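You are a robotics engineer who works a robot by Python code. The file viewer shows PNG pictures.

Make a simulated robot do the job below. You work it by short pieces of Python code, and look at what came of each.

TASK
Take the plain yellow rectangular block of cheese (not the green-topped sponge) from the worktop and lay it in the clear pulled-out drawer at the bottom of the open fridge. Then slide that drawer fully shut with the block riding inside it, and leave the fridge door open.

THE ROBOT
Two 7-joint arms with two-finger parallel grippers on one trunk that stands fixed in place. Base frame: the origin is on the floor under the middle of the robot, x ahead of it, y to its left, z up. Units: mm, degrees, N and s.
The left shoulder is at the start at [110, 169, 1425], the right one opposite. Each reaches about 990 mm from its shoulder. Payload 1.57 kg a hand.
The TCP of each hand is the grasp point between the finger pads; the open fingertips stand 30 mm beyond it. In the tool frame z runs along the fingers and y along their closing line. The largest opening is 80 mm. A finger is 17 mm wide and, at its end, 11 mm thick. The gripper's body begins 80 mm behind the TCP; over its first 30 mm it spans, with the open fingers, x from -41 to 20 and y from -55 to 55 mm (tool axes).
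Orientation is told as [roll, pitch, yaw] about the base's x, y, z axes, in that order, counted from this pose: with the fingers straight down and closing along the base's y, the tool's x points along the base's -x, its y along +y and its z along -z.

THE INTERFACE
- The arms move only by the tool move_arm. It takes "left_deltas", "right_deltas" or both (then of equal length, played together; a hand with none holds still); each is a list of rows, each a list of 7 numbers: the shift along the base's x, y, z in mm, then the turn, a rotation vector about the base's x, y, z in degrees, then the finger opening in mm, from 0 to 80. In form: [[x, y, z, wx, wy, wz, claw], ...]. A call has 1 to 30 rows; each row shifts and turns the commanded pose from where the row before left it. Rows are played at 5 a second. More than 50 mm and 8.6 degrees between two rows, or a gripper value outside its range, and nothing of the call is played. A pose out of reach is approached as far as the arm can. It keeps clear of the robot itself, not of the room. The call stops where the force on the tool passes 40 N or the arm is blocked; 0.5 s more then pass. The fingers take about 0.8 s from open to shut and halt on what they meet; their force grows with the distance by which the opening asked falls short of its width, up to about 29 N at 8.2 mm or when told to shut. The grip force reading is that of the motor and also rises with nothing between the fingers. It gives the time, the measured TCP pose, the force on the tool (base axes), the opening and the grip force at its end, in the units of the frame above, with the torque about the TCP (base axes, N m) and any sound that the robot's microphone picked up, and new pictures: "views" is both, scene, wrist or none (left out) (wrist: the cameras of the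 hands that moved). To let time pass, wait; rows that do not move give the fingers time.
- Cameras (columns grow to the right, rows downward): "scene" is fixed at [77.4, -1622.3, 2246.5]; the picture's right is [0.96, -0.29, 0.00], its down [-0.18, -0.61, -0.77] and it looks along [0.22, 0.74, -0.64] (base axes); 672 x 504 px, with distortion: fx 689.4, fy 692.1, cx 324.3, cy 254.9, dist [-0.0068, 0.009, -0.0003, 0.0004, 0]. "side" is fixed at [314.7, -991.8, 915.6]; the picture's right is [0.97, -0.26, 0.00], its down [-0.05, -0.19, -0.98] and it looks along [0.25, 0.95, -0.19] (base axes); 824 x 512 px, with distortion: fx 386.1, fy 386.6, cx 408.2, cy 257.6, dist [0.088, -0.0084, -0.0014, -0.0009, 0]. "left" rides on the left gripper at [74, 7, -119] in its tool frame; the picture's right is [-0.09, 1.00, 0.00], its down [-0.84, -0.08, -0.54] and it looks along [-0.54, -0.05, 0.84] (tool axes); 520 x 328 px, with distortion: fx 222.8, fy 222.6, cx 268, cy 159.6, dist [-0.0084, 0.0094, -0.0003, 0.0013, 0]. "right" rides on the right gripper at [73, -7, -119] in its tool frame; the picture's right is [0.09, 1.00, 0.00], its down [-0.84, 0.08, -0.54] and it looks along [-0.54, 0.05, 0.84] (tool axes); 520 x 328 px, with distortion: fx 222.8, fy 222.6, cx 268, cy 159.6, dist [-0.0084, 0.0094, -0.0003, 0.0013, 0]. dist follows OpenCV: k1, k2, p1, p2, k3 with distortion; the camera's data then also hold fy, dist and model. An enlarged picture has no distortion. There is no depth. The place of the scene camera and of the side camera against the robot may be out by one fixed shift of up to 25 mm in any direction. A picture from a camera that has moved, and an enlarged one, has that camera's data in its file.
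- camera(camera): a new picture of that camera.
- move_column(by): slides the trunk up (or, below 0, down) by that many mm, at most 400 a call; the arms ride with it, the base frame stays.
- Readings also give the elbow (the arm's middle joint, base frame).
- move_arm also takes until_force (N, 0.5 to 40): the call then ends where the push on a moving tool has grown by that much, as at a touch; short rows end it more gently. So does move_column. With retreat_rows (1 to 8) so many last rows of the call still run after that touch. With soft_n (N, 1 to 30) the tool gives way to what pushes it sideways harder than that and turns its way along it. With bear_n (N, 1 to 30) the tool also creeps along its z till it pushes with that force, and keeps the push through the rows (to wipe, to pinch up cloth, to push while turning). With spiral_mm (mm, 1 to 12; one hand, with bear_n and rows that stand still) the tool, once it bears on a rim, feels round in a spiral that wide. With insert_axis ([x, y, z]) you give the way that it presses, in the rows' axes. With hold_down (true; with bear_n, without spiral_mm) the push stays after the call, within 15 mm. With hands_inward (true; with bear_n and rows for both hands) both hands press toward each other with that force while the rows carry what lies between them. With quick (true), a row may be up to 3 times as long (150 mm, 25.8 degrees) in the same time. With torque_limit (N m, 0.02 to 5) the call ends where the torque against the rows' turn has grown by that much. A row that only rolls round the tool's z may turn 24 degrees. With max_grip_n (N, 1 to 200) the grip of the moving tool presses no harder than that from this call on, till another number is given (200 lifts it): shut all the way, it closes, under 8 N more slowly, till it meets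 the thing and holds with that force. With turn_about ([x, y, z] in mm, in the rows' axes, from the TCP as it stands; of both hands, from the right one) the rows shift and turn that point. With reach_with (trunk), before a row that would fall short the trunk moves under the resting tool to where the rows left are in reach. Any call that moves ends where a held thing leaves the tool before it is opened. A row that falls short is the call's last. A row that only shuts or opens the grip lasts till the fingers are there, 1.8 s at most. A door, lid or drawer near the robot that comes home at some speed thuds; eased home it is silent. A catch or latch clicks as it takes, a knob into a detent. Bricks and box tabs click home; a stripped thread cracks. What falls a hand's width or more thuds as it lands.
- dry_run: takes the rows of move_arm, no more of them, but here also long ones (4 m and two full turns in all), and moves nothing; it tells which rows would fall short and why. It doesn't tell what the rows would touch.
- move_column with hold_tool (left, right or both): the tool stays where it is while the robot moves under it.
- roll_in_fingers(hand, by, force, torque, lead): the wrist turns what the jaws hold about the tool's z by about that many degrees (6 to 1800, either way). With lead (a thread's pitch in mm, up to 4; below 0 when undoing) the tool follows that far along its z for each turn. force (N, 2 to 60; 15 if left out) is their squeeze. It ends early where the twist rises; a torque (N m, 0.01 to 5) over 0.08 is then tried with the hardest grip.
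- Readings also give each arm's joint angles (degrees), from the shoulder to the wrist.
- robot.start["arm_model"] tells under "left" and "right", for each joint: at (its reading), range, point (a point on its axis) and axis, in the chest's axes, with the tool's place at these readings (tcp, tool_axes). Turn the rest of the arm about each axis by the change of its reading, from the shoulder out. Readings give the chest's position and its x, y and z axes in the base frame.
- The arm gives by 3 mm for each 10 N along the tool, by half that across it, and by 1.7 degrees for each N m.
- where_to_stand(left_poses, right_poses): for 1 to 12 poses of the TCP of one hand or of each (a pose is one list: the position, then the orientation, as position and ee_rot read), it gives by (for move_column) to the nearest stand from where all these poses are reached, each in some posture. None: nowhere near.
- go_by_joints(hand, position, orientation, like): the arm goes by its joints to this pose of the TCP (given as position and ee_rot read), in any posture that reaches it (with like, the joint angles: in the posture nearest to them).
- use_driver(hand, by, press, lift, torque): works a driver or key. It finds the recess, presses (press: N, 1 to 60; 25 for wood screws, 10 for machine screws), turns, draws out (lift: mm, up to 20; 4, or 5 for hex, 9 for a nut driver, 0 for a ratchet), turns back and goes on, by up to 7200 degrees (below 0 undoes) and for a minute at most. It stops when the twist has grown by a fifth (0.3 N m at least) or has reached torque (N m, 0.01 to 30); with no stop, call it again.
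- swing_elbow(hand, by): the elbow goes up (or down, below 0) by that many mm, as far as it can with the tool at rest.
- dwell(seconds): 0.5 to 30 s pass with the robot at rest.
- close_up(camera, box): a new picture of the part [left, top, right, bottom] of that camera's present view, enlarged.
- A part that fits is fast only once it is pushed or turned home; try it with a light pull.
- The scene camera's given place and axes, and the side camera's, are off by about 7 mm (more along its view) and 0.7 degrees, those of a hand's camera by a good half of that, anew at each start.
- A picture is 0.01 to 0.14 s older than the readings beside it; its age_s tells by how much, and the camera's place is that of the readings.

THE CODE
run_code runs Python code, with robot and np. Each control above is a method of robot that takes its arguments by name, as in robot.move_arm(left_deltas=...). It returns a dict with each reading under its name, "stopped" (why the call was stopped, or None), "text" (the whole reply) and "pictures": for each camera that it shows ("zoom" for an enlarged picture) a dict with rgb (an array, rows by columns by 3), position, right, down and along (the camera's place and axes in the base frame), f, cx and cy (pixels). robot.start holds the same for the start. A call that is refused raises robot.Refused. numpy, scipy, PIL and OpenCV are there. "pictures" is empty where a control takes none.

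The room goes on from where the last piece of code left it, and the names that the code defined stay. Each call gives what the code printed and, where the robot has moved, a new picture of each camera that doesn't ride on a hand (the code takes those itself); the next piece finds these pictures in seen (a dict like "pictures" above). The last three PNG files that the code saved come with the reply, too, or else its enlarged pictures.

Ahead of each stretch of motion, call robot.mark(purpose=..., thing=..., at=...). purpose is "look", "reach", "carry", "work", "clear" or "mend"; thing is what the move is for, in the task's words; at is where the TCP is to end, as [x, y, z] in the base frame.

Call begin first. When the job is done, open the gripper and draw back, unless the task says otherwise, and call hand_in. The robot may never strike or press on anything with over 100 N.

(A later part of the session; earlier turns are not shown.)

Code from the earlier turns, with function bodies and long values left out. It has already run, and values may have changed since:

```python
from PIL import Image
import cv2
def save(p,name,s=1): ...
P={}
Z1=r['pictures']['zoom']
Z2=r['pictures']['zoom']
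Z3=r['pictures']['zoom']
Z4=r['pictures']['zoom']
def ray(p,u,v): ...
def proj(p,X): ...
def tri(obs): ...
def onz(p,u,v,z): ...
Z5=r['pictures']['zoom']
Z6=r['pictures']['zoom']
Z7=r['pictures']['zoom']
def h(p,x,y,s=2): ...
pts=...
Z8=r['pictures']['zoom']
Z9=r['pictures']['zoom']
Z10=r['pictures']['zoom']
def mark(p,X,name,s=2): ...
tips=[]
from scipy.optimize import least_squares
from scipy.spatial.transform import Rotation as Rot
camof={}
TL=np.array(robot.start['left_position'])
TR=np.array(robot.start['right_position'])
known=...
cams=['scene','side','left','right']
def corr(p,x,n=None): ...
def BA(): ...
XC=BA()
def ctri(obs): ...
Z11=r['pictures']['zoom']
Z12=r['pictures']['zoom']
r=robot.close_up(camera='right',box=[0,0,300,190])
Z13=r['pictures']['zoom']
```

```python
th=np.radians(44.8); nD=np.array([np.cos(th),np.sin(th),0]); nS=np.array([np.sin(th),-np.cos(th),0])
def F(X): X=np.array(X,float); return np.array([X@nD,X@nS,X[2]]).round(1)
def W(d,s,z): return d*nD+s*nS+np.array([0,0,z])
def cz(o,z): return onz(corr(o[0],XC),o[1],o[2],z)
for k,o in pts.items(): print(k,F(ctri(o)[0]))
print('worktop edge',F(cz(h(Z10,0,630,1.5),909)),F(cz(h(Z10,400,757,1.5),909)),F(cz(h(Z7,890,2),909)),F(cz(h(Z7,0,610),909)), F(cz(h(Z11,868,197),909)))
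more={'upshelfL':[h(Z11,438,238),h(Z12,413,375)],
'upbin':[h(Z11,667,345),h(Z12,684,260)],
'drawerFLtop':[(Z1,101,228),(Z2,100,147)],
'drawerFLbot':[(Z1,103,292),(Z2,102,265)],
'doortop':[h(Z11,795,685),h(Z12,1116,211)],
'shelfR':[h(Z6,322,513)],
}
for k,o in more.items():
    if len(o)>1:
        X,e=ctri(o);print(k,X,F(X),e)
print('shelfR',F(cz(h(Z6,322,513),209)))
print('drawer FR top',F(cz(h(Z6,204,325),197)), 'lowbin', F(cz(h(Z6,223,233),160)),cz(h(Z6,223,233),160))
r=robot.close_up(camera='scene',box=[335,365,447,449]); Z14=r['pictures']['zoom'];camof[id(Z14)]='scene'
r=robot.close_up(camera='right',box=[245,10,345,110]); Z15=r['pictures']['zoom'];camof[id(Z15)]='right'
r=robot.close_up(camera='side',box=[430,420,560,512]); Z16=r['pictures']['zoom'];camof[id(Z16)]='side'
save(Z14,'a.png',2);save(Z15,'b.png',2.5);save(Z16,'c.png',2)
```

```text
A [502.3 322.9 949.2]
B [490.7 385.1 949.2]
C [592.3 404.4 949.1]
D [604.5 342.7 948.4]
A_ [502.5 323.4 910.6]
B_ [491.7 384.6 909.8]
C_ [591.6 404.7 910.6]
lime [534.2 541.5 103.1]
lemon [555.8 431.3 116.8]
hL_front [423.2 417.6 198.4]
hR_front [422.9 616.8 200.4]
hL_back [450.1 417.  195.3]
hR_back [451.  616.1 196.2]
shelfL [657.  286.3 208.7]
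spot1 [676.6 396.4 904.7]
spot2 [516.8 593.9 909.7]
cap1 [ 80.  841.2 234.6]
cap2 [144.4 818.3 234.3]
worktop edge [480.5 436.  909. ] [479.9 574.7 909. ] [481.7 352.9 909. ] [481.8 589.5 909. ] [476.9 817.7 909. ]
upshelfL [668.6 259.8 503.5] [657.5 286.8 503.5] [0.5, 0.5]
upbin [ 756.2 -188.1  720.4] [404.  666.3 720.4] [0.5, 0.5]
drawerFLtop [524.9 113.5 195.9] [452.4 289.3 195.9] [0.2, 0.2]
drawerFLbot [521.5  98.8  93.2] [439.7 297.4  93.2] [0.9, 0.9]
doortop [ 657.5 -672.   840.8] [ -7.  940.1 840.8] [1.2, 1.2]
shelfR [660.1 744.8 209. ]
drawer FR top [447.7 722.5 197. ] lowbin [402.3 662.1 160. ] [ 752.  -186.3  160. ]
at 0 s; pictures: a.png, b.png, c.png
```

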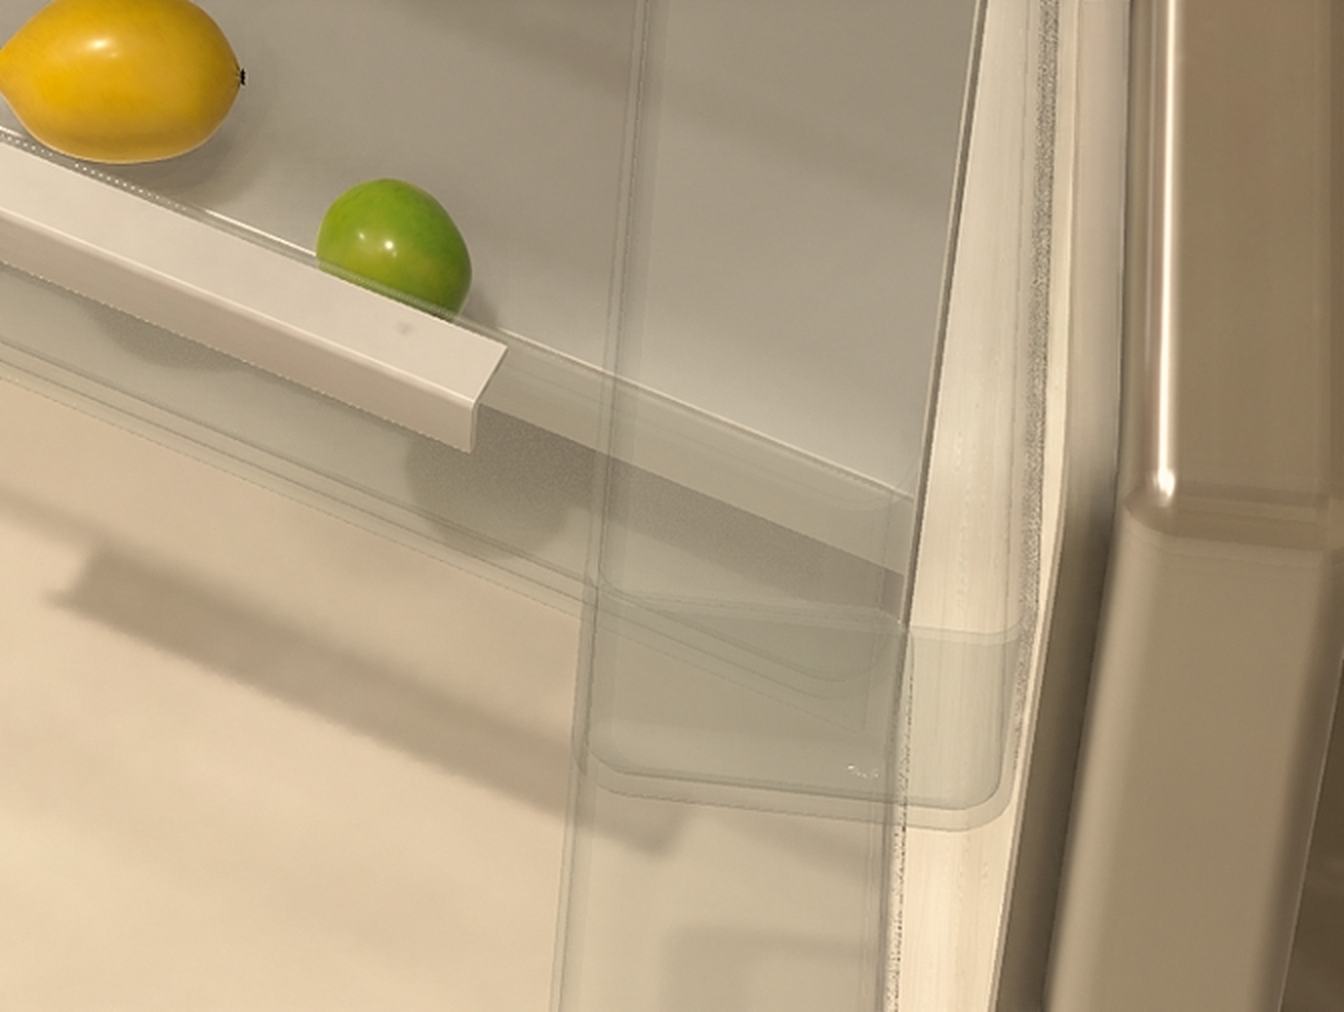

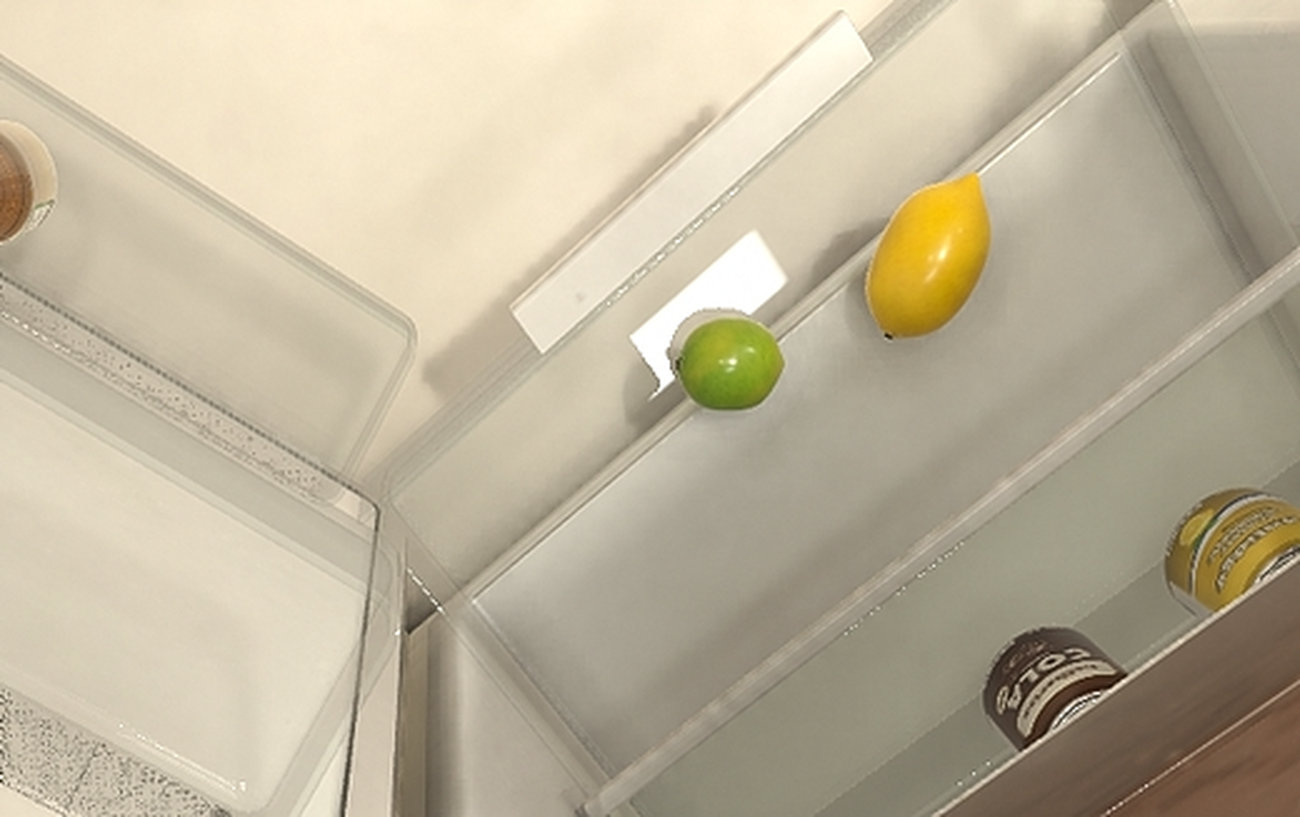

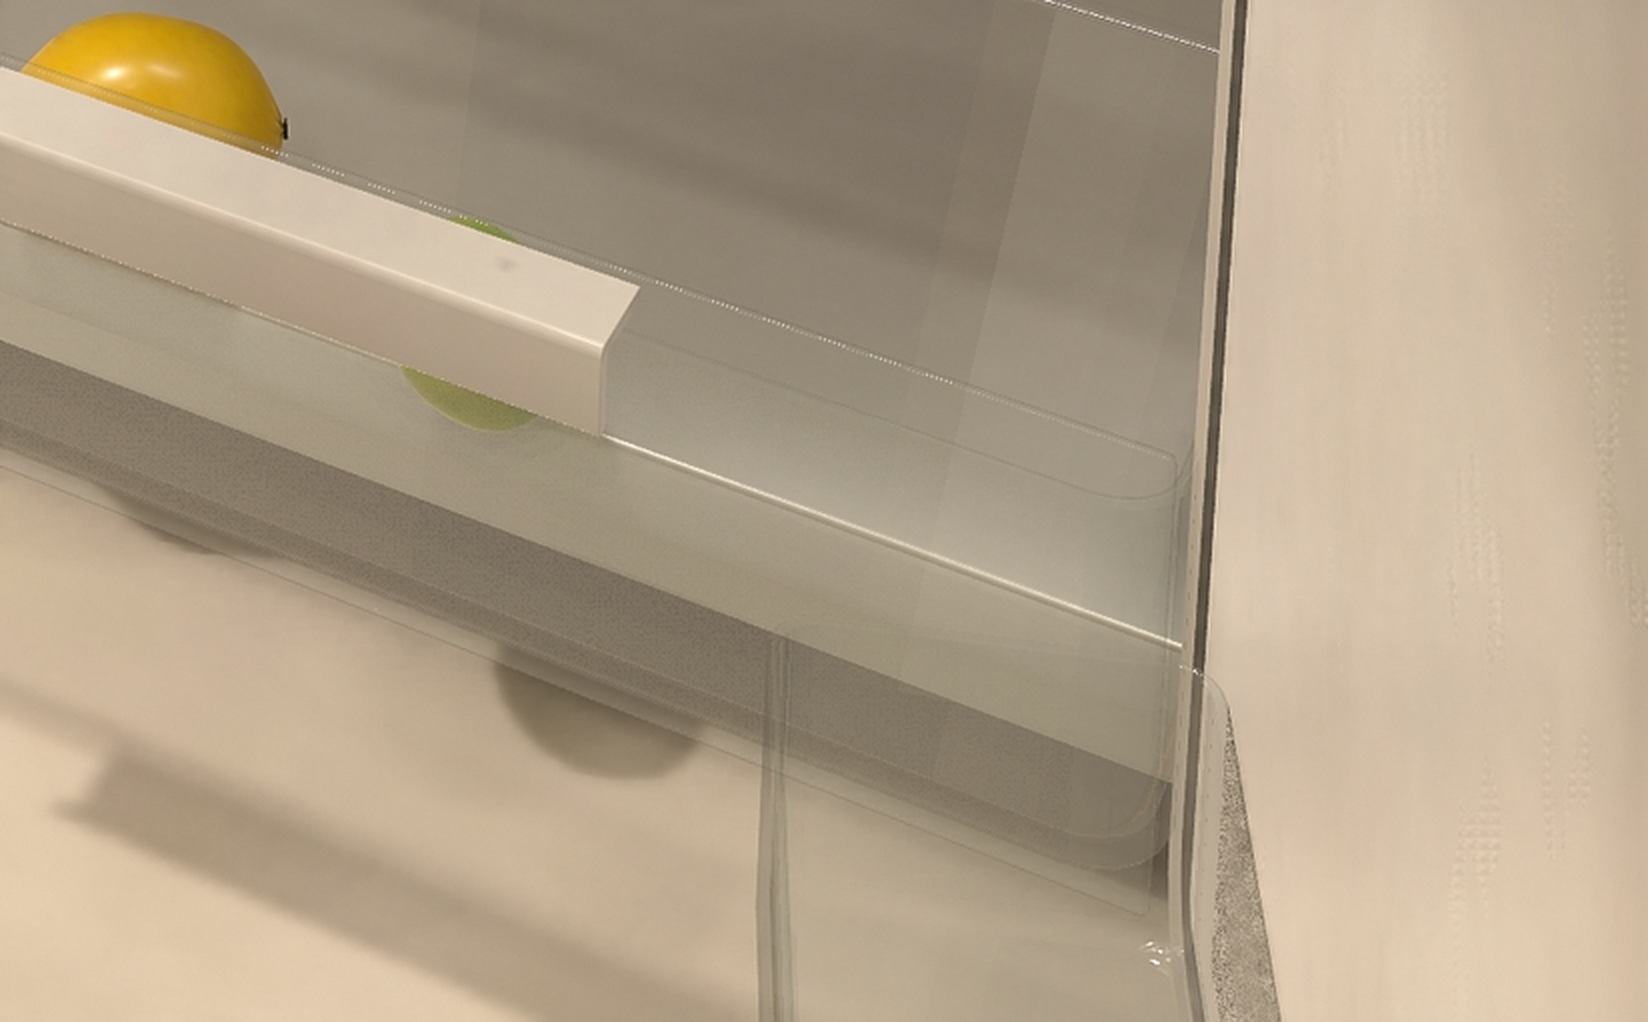

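```python
X,e=ctri([h(Z14,394,252),h(Z15,730,364,2.5),h(Z16,483,323)]);print('lime',F(X),e)
X,e=ctri([h(Z14,243,77),h(Z15,887,336,2.5),h(Z16,285,129)]);print('lemon stem',F(X),e)
X,e=ctri([h(Z14,404,328),h(Z15,580,297,2.5),h(Z16,506,264)]);print('handle spot',F(X),e)
X,e=ctri([h(Z14,472,452),h(Z16,603,435)]);print('handle bot',F(X),e)
X,e=ctri([h(Z14,474,403),h(Z16,603,347)]);print('handle top',F(X),e)
print('drawer FR',F(cz(h(Z16,1173,457),196)),F(cz(h(Z15,385,505,2.5),196)))
r=robot.where_to_stand(right_poses=[list(W(550,645,119))+[0,0,20]]);print(r['text']);print(r.keys())
for hand in ['right','left']:
  for (d,s) in [(530,635),(570,645)]:
    for yaw in ([45,20,0,-15] if hand=='right' else [-20,0]):
        out=[]
        for t in [0,10,20,30,40]:
            r=robot.where_to_stand(**{hand+'_poses':[list(W(d,s,119))+[0,-t,yaw]]})
            out.append(r.get('by',r['text'][:40]))
        print(hand,d,s,yaw,out)
```

```text
lime [534.8 542.5 105.7] [1.8, 0.8, 1.7]
lemon stem [576.6 466.6 110.9] [0.1, 0.5, 0.5]
handle spot [441.9 585.6 196.6] [0.5, 0.9, 0.4]
handle bot [424.4 617.4 174. ] [0.0, 0.0]
handle top [425.  616.5 196.8] [0.1, 0.1]
drawer FR [455.6 742.2 196. ] [455.8 727.4 196. ]
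by: None
dict_keys(['stopped', 'text', 'by', 'pictures'])
right 530 635 45 [None, None, None, None, None]
right 530 635 20 [None, None, None, None, None]
right 530 635 0 [None, None, None, None, None]
right 530 635 -15 [None, None, None, None, None]
right 570 645 45 [None, None, None, None, None]
right 570 645 20 [None, None, None, None, None]
right 570 645 0 [None, None, None, None, None]
right 570 645 -15 [None, None, None, None, None]
left 530 635 -20 [None, None, None, None, None]
left 530 635 0 [None, None, None, None, None]
left 570 645 -20 [None, None, None, None, None]
left 570 645 0 [None, None, None, None, None]
at 0 s; pictures: scene, side
```

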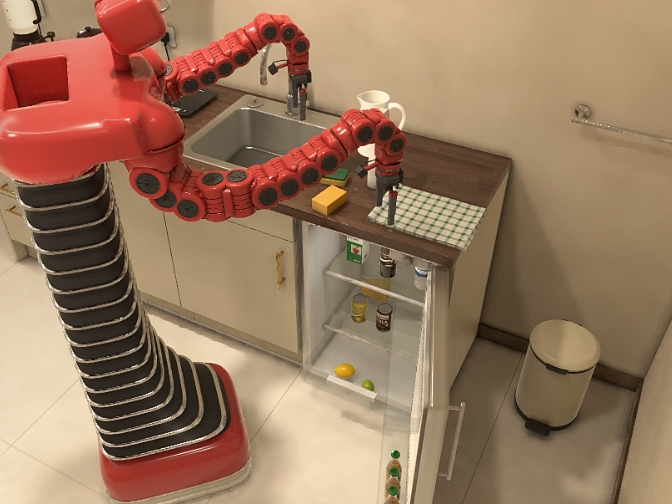

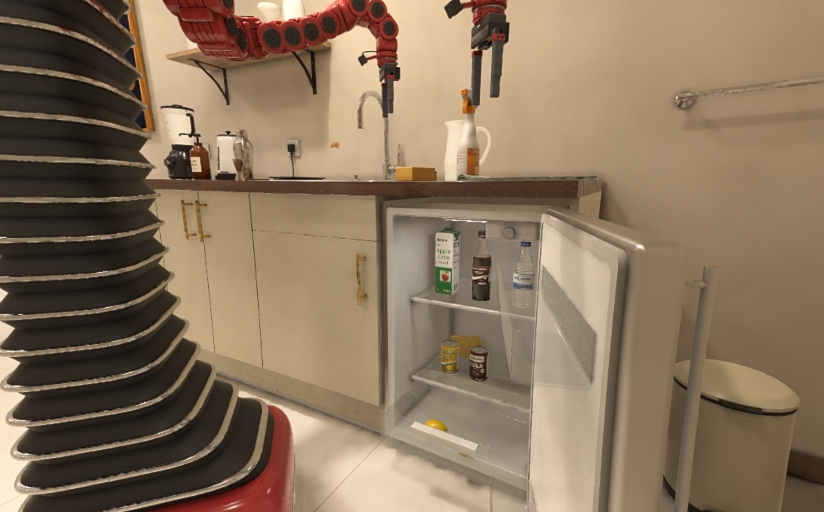

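```python
import time
def wts(hand,*poses):
    return robot.where_to_stand(**{hand+'_poses':[[float(v) for v in p] for p in poses]})['by']
t0=time.time()
print(wts('right',[700,-170,1100,0,0,0]),time.time()-t0)
for t in [0,20,40,55]:
    print('tilt',t,[(x,wts('right',[x,-170,119,0,-t,0])) for x in [600,650,700,750,800,830]],round(time.time()-t0))
r=robot.dry_run(right_deltas=[[0,0,-250,0,0,0,80],[100,0,0,0,0,0,80]]);print(r['text'],r.keys())
```

```text
0.0 0.13934898376464844
tilt 0 [(600, -700.0), (650, -700.0), (700, None), (750, None), (800, None), (830, None)] 1
tilt 20 [(600, -700.0), (650, -700.0), (700, -700.0), (750, -700.0), (800, None), (830, None)] 2
tilt 40 [(600, -700.0), (650, -700.0), (700, -700.0), (750, -700.0), (800, -700.0), (830, None)] 3
tilt 55 [(600, -600.0), (650, -700.0), (700, -700.0), (750, -700.0), (800, -700.0), (830, -700.0)] 4
right hand would fall short: row 1, 2 (row 1: the arm can't take that pose from this posture; short by 16.0 mm and 0.0 degrees; no clear posture reaches the last pose from here; it does with the tool turned by [0.0, -30.0, 0.0] degrees about the base axes; with reach_with the robot looks for a place from which the rows are in reach) dict_keys(['stopped', 'text', 'right hand would fall short', 'pictures'])
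at 0 s; pictures: scene, side
```

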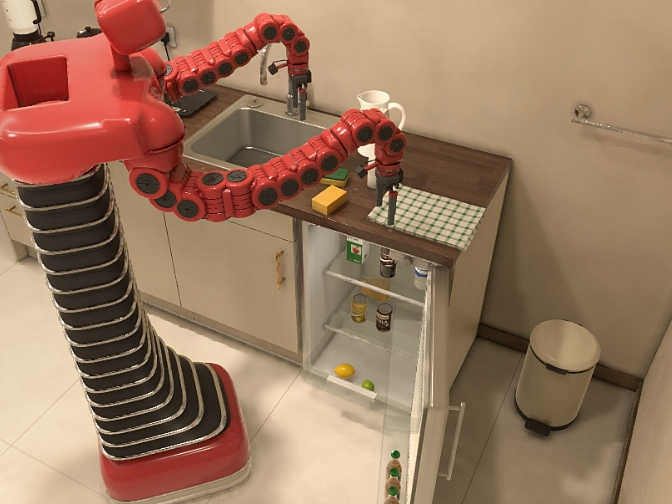

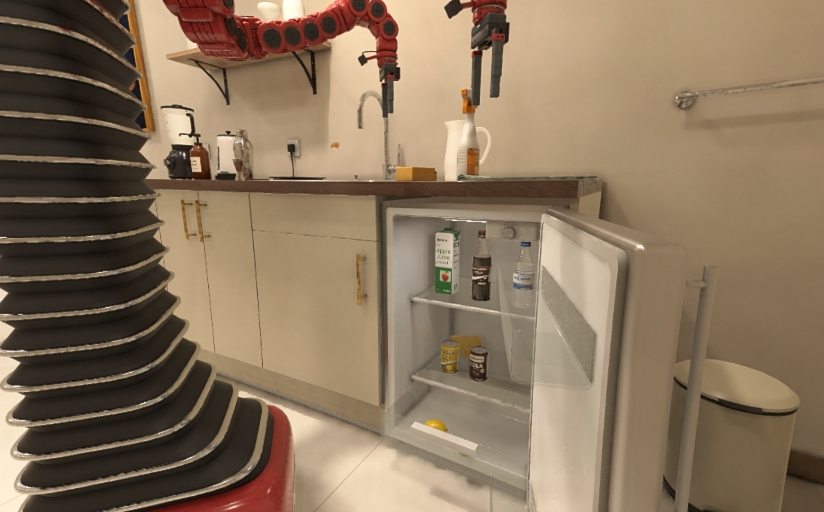

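```python
AM=robot.start['arm_model']
def Rx(a): c,s=np.cos(a),np.sin(a); return np.array([[1,0,0],[0,c,-s],[0,s,c]])
def Ry(a): c,s=np.cos(a),np.sin(a); return np.array([[c,0,s],[0,1,0],[-s,0,c]])
def Rz(a): c,s=np.cos(a),np.sin(a); return np.array([[c,-s,0],[s,c,0],[0,0,1]])
R0=np.diag([-1.,1,-1])
# local frame: link along -z, pitch about -y, lateral about x
def chain(hand,q,L):
    q=np.radians(q); sg=1 if hand=='left' else -1
    p=np.array([105.2,169.35*sg,86.]); R=Rz(sg*q[0]); pts_=[p]
    p=p+R@[L[0],0,-L[1]]; k=2; ax=[np.array([0,0,sg*1.])]
    for i in range(3): pts_.append(p); R=R@Ry(-q[1]); p=p-R[:,2]*L[k]; k+=1
    ax.append(-R[:,1])
    for i in range(2): pts_.append(p); R=R@Rx(sg*q[2]); p=p-R[:,2]*L[k]; k+=1
    ax.append(sg*R[:,0])
    for i in range(4): pts_.append(p); R=R@Ry(-q[3]); p=p-R[:,2]*L[k]; k+=1
    ax.append(-R[:,1])
    pts_.append(p); R=R@Rz(sg*q[4]); p=p-R[:,2]*L[k]; k+=1
    ax.append(sg*R[:,2])
    for i in range(3): pts_.append(p); R=R@Ry(-q[5]); p=p-R[:,2]*L[k]; k+=1
    ax.append(-R[:,1])
    pts_.append(p); R=R@Rz(sg*q[6]); p=p-R[:,2]*L[k]
    ax.append(sg*R[:,2])
    pts_.append(p)
    return np.array(pts_),R@R0,ax
L0=np.array([30,95,80,80,60,60,60,60,60,60,55,55,55,55,60,155.])
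def groups(c): return np.array([c[0],c[1:4].mean(0),c[4:6].mean(0),c[6:10].mean(0),c[10],c[11:14].mean(0),c[14],c[15]])
Rc=Ry(-0.0033)@Rx(0.0006)
for hnd in ['left','right']:
    c,R,ax=chain(hnd,AM[hnd]['at'],L0)
    print(np.round(ax,2)); print(np.round(np.array(AM[hnd]['axis'])/np.linalg.norm(AM[hnd]['axis'],axis=1)[:,None],2)); print(R.round(3))
    print(groups(c).round(0)); print(AM[hnd]['point'],AM[hnd]['tcp'])
    CA=np.array(robot.start['chest axes']); print('elbow',CA@(np.array(robot.start[hnd+'_elbow'])-robot.start['chest position']))
r=robot.close_up(camera='scene',box=[110,60,430,240]); Z17=r['pictures']['zoom'];camof[id(Z17)]='scene'
save(Z17,'a.png',2)
r=robot.close_up(camera='side',box=[120,0,420,130]); Z18=r['pictures']['zoom'];camof[id(Z18)]='side'
save(Z18,'b.png',1.5)
```

```text
[[ 0.    0.    1.  ]
 [ 0.95 -0.31 -0.  ]
 [-0.1  -0.31  0.95]
 [ 0.17 -0.94 -0.29]
 [-0.88 -0.01 -0.48]
 [ 0.01 -1.    0.  ]
 [-0.    0.    1.  ]]
[[-0.   -0.    1.  ]
 [ 0.95 -0.31  0.  ]
 [-0.11 -0.31  0.94]
 [ 0.17 -0.94 -0.29]
 [-0.87 -0.01 -0.49]
 [ 0.01 -1.   -0.  ]
 [-0.01 -0.    1.  ]]
[[-1.    -0.     0.003]
 [-0.     1.    -0.   ]
 [-0.003 -0.    -1.   ]]
[[ 105.  169.   86.]
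 [ 132.  252.  -60.]
 [ 194.  387.  -69.]
 [ 360.  421.  -25.]
 [ 492.  428.   33.]
 [ 588.  429.   38.]
 [ 630.  429.  -53.]
 [ 630.  429. -208.]]
[[105.2, 168.5, 86.0], [133.7, 253.3, -62.3], [193.6, 339.7, -27.1], [412.3, 360.1, 37.8], [462.6, 360.8, 65.8], [603.8, 362.8, 37.7], [604.2, 362.8, -22.3]] [605.1, 362.9, -177.3]
elbow [415.33087 358.31342  35.68559]
[[ 0.    0.   -1.  ]
 [-0.39 -0.92 -0.  ]
 [ 0.05 -0.02 -1.  ]
 [ 0.11 -0.99  0.03]
 [ 0.86  0.11  0.5 ]
 [ 0.13 -0.99 -0.  ]
 [ 0.    0.   -1.  ]]
[[ 0.    0.   -1.  ]
 [-0.39 -0.92 -0.  ]
 [ 0.05 -0.02 -1.  ]
 [ 0.11 -0.99  0.03]
 [ 0.86  0.11  0.5 ]
 [ 0.13 -0.99 -0.  ]
 [ 0.01  0.   -1.  ]]
[[-1.     0.     0.002]
 [ 0.     1.     0.001]
 [-0.002  0.001 -1.   ]]
[[ 105. -169.   86.]
 [ 180. -201.  -67.]
 [ 320. -253. -110.]
 [ 496. -240.  -84.]
 [ 628. -224.  -27.]
 [ 722. -212.  -20.]
 [ 764. -206. -112.]
 [ 764. -206. -267.]]
[[105.2, -170.2, 85.8], [179.9, -201.9, -75.2], [289.6, -232.8, -68.5], [510.3, -206.5, -16.5], [559.7, -200.2, 12.4], [699.7, -182.0, -14.0], [700.0, -181.9, -74.0]] [701.0, -181.5, -229.0]
elbow [ 511.17456 -208.99392  -16.03832]
at 0 s; pictures: a.png, b.png
```

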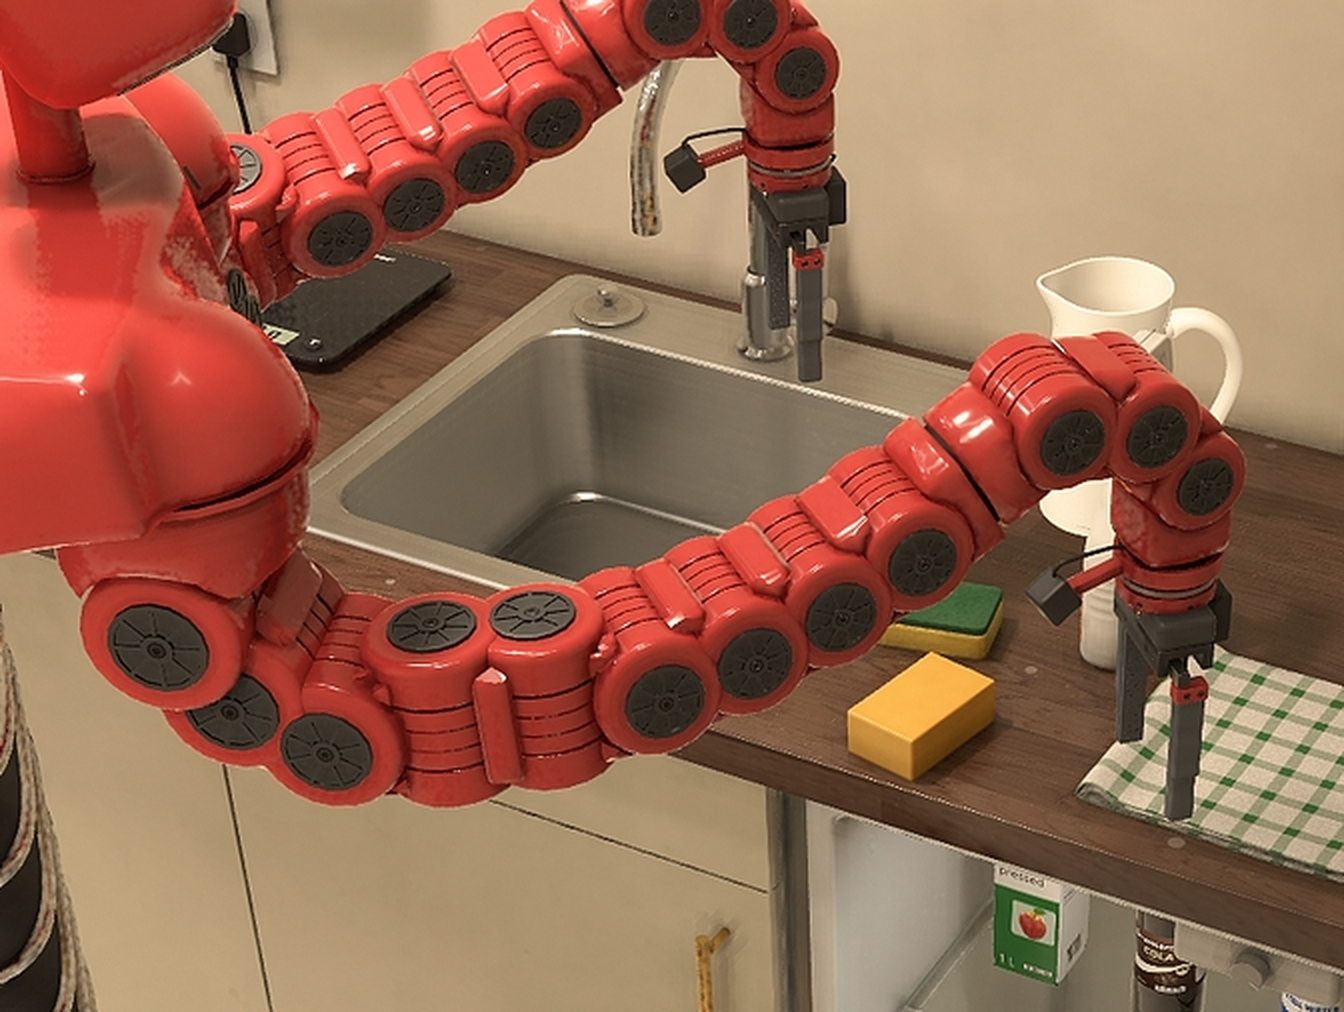

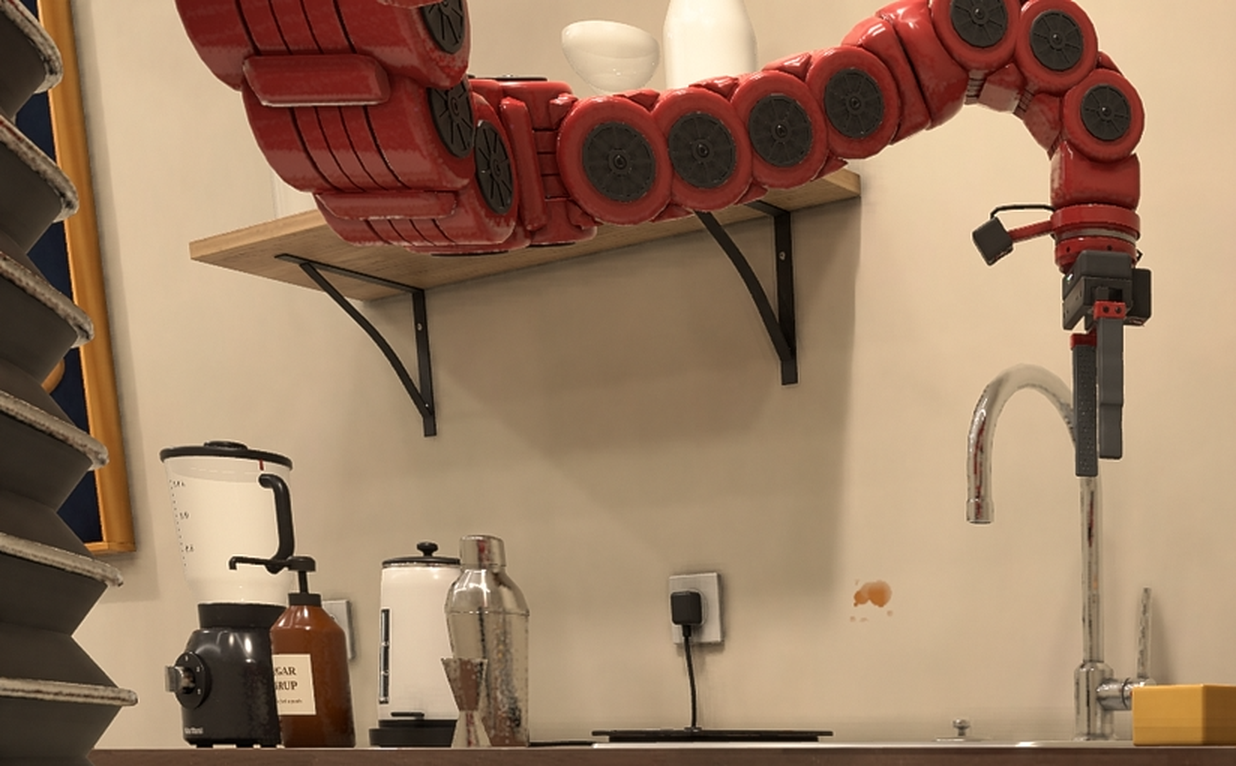

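```python
def groups(c): return c[[0,3,5,9,10,13,14,15]]
def resL(L):
    r=list((L-np.array([0,85]+[57.5]*12+[60,155]))/np.array([3,5]+[4]*8+[15,15,6,6,3,1])*.5)
    for hnd in ['left','right']:
        c,R,ax=chain(hnd,AM[hnd]['at'],L)
        r+=list((groups(c)-np.array(AM[hnd]['point']+[AM[hnd]['tcp']])).ravel())
    return np.array(r)
s=least_squares(resL,L0);LL=s.x;print(LL.round(1),np.abs(s.fun[16:]).max())
CH=np.array(robot.start['chest position']);CA=np.array(robot.start['chest axes'])
def tobase(c,chest=CH): return c@CA+chest
for hnd in ['left','right']:
    c,R,ax=chain(hnd,AM[hnd]['at'],LL);print(tobase(c)[[9,15]].round(1),robot.start[hnd+'_elbow'],robot.start[hnd+'_position'])
cc=np.vstack([tobase(chain(hnd,AM[hnd]['at'],LL)[0]) for hnd in ['left','right']])
mark(corr(Z17,XC),cc,'a.png',1.5)
r=robot.close_up(camera='scene',box=[290,325,380,400]); Z19=r['pictures']['zoom'];camof[id(Z19)]='scene'
r=robot.close_up(camera='right',box=[300,0,390,70]); Z20=r['pictures']['zoom'];camof[id(Z20)]='right'
def enh(p,name,s=2,clip=3):
    im=cv2.resize(p['rgb'],None,fx=s,fy=s,interpolation=cv2.INTER_CUBIC)
    lab=cv2.cvtColor(im,cv2.COLOR_RGB2LAB);lab[...,0]=cv2.createCLAHE(clip,(4,4)).apply(lab[...,0])
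    Image.fromarray(cv2.cvtColor(lab,cv2.COLOR_LAB2RGB)).save(name)
enh(Z19,'b.png');enh(Z20,'c.png',2.5)
```

```text
[  1.9  89.3  51.4  59.2  57.6  57.9  54.9  56.6  58.4  60.4  57.6  55.4
  57.3  57.5  60.  155. ] 0.8499999999999943
[[ 416.4  362.  1375.6]
 [ 608.2  364.5 1159.8]] [419.6, 359.7, 1373.6] [613.1, 364.8, 1156.9]
[[ 514.5 -204.4 1321.6]
 [ 704.1 -179.6 1108.5]] [515.5, -207.6, 1321.9] [707.7, -180.2, 1104.9]
at 0 s; pictures: a.png, b.png, c.png
```

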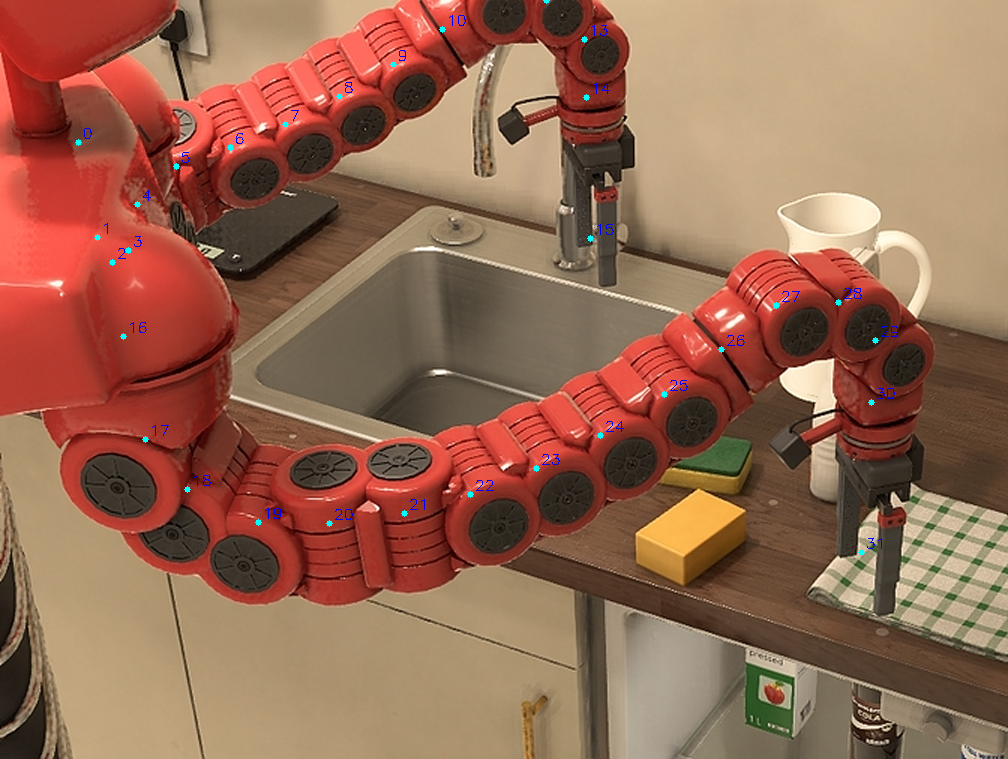

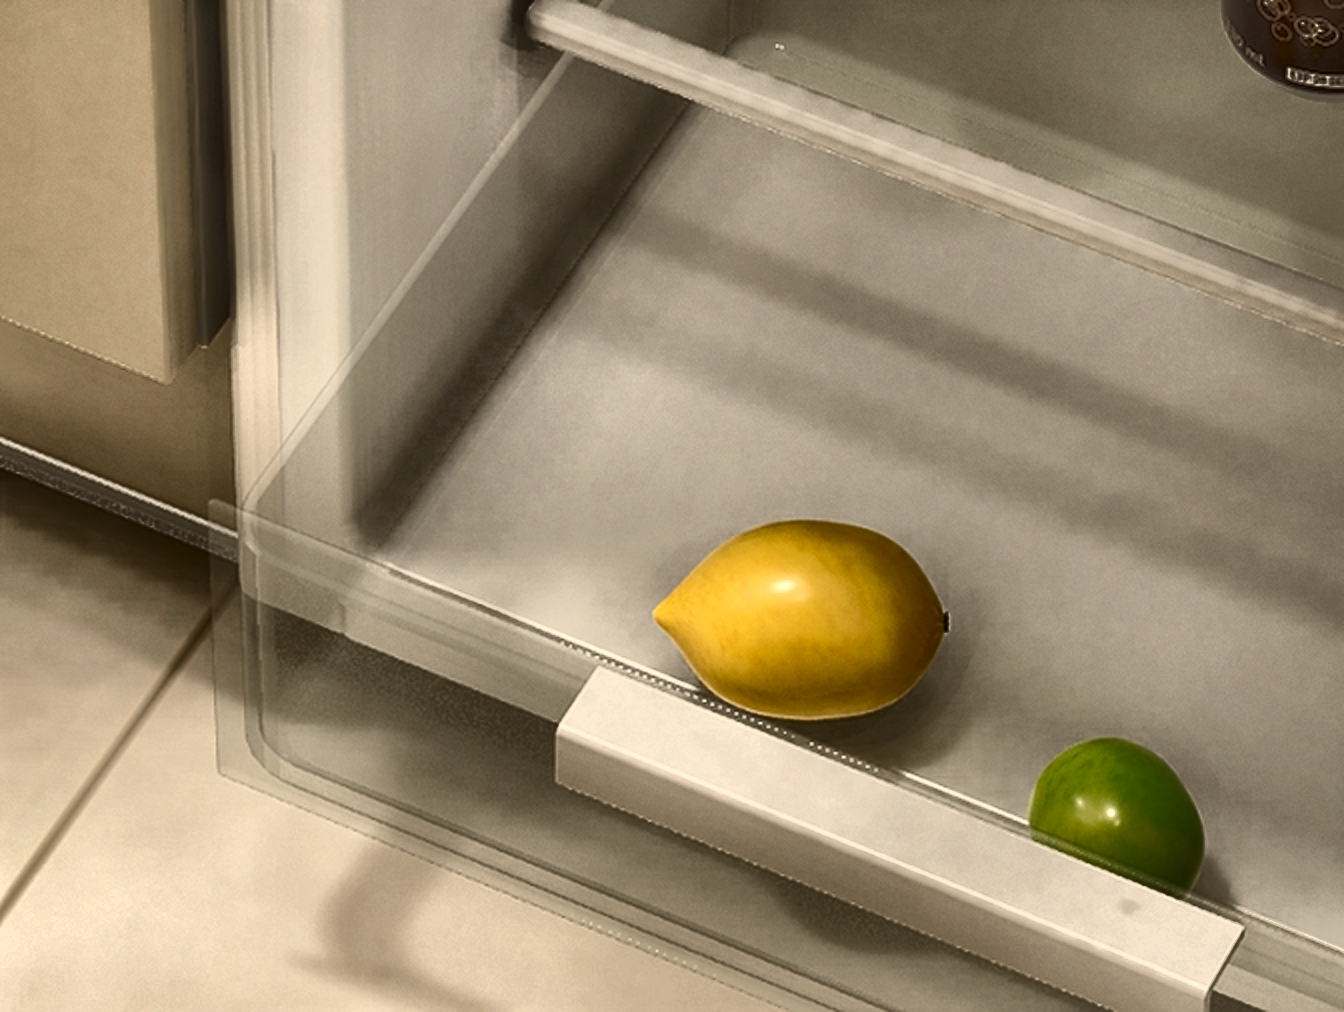

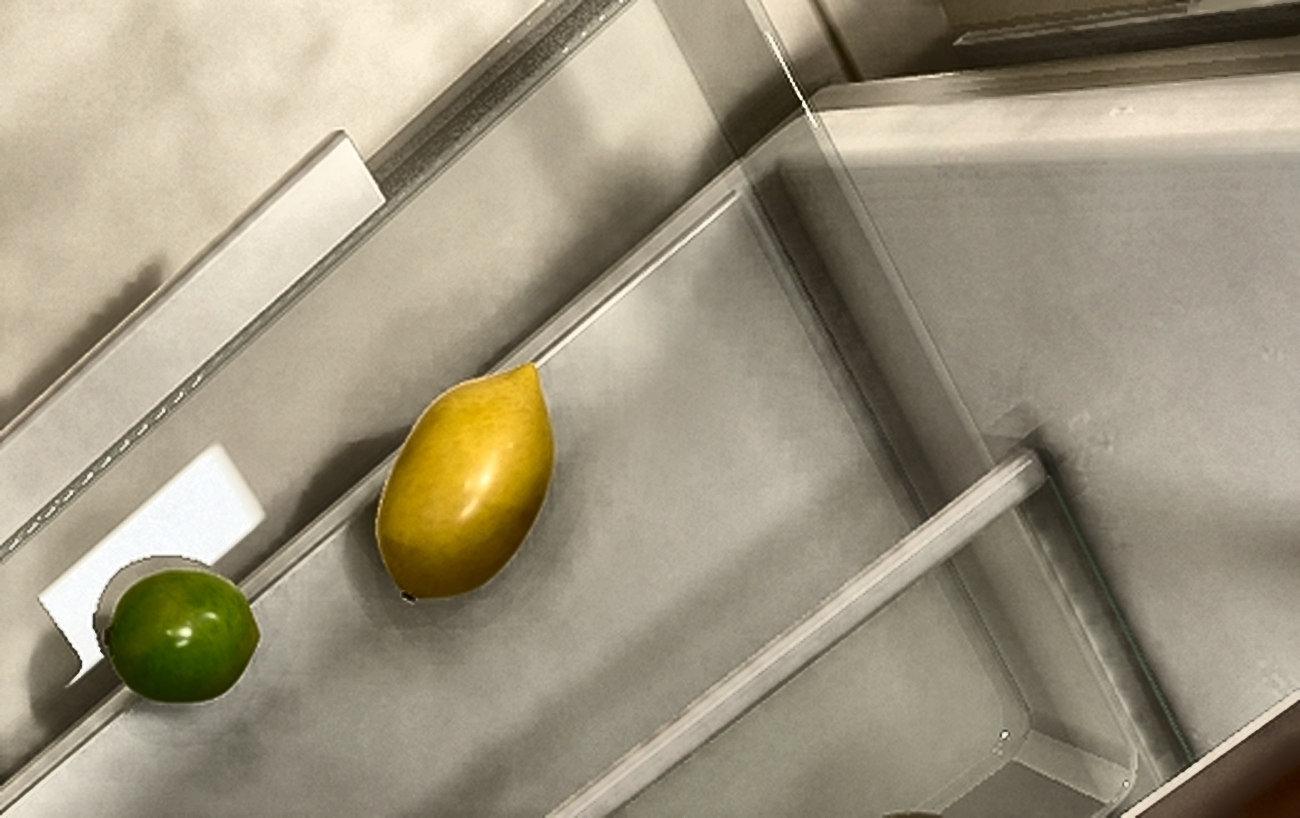

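```python
X,e=ctri([h(Z19,653,612),h(Z20,535,365,2.5)]);print('lemon tip',F(X),e)
X,e=ctri([h(Z19,948,622),h(Z20,407,599,2.5)]);print('lemon stem',F(X),e)
for z in [82,190]:
    print(z)
    print(' left floor edge',[F(cz(h(Z20,*p,2.5),z)) for p in [(655,0),(737,158),(915,525),(1022,720)]],[F(cz(h(Z19,*p),z)) for p in [(400,555),(685,110)]])
    print(' left rim',[F(cz(h(Z20,*p,2.5),z)) for p in [(745,0),(815,125),(985,455),(1132,755)]],[F(cz(h(Z19,*p),z)) for p in [(255,495),(570,65)]])
    print(' front inner',[F(cz(h(Z20,*p,2.5),z)) for p in [(630,5),(385,225),(10,552)]],[F(cz(h(Z19,*p),z)) for p in [(300,770),(740,970)]])
print('shelf front',[F(cz(h(Z20,*p,2.5),212)) for p in [(1020,450),(550,815),(1045,480),(620,815)]])
print('fridge face',F(ctri([h(Z19,232,345),h(Z20,812,95,2.5)])[0]))
print('lemon r',(720-520)/2/2/Z19['f']*np.linalg.norm(Z19['position']-W(556,431,111)),'lime r',(703-570)/2/2.5/Z20['f']*np.linalg.norm(Z20['position']-W(535,542,105)))
print('right side',[F(cz(h(Z15,*p,2.5),190)) for p in [(410,572),(440,610),(580,790)]],[F(cz(h(Z15,*p,2.5),82)) for p in [(395,500),(470,598),(605,780)]])
r=robot.close_up(camera='side',box=[375,190,545,290]); Z21=r['pictures']['zoom'];camof[id(Z21)]='side'
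print('fridge top-left outer',F(ctri([h(Z11,364,72),h(Z12,334,88)])[0]),'inner',F(ctri([h(Z11,384,84),h(Z12,356,110)])[0]))
print('cab handle',F(ctri([h(Z11,281,176),h(Z12,243,233)])[0]),F(ctri([h(Z11,285,296),h(Z12,248,392)])[0]))
print('cab door corner',F(ctri([h(Z11,347,506),h(Z12,311,708)])[0]))
```

```text
lemon tip [540.7 388.1 110. ] [0.5, 0.5]
lemon stem [578.3 467.  109.6] [0.4, 0.4]
82
 left floor edge [array([474.6, 292.6,  82. ]), array([536. , 292.5,  82. ]), array([689.4, 296.2,  82. ]), array([782.9, 294.5,  82. ])] [array([546.3, 298.8,  82. ]), array([750.9, 291. ,  82. ])]
 left rim [array([495.1, 267.7,  82. ]), array([545. , 265.7,  82. ]), array([684.2, 264.3,  82. ]), array([824.2, 265.3,  82. ])] [array([546.8, 248.4,  82. ]), array([751.4, 249.5,  82. ])]
 front inner [array([470.1, 300.2,  82. ]), array([471.4, 403.8,  82. ]), array([470.5, 576.9,  82. ])] [array([459.5, 312.3,  82. ]), array([453.9, 460.8,  82. ])]
190
 left floor edge [array([459.6, 319.6, 190. ]), array([515.3, 319.6, 190. ]), array([654.1, 322.9, 190. ]), array([738.9, 321.3, 190. ])] [array([464.4, 344.6, 190. ]), array([658.8, 337.1, 190. ])]
 left rim [array([478.2, 297. , 190. ]), array([523.4, 295.2, 190. ]), array([649.4, 294. , 190. ]), array([776.2, 294.9, 190. ])] [array([464.9, 296.6, 190. ]), array([659.3, 297.7, 190. ])]
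 front inner [array([455.6, 326.6, 190. ]), array([456.6, 420.3, 190. ]), array([456. , 577.1, 190. ])] [array([382. , 357.3, 190. ]), array([376.7, 498.4, 190. ])]
shelf front [array([648.7, 290.1, 212. ]), array([649.8, 475.2, 212. ]), array([662.7, 287.3, 212. ]), array([666.2, 455.2, 212. ])]
fridge face [510.7 279.4 194.8]
lemon r 30.084801949507952 lime r 29.262916564871666
right side [array([492.1, 740.3, 190. ]), array([518.4, 740.4, 190. ]), array([650.5, 742.4, 190. ])] [array([472.9, 737.4,  82. ]), array([545.6, 738.5,  82. ]), array([690.3, 742.9,  82. ])]
fridge top-left outer [520.2 276.  829.6] inner [537.5 289.7 807.5]
cab handle [485.7 188.9 684. ] [479.5 191.6 518.5]
cab door corner [532.  227.4 143.5]
at 0 s; pictures: 115_zoom.png
```

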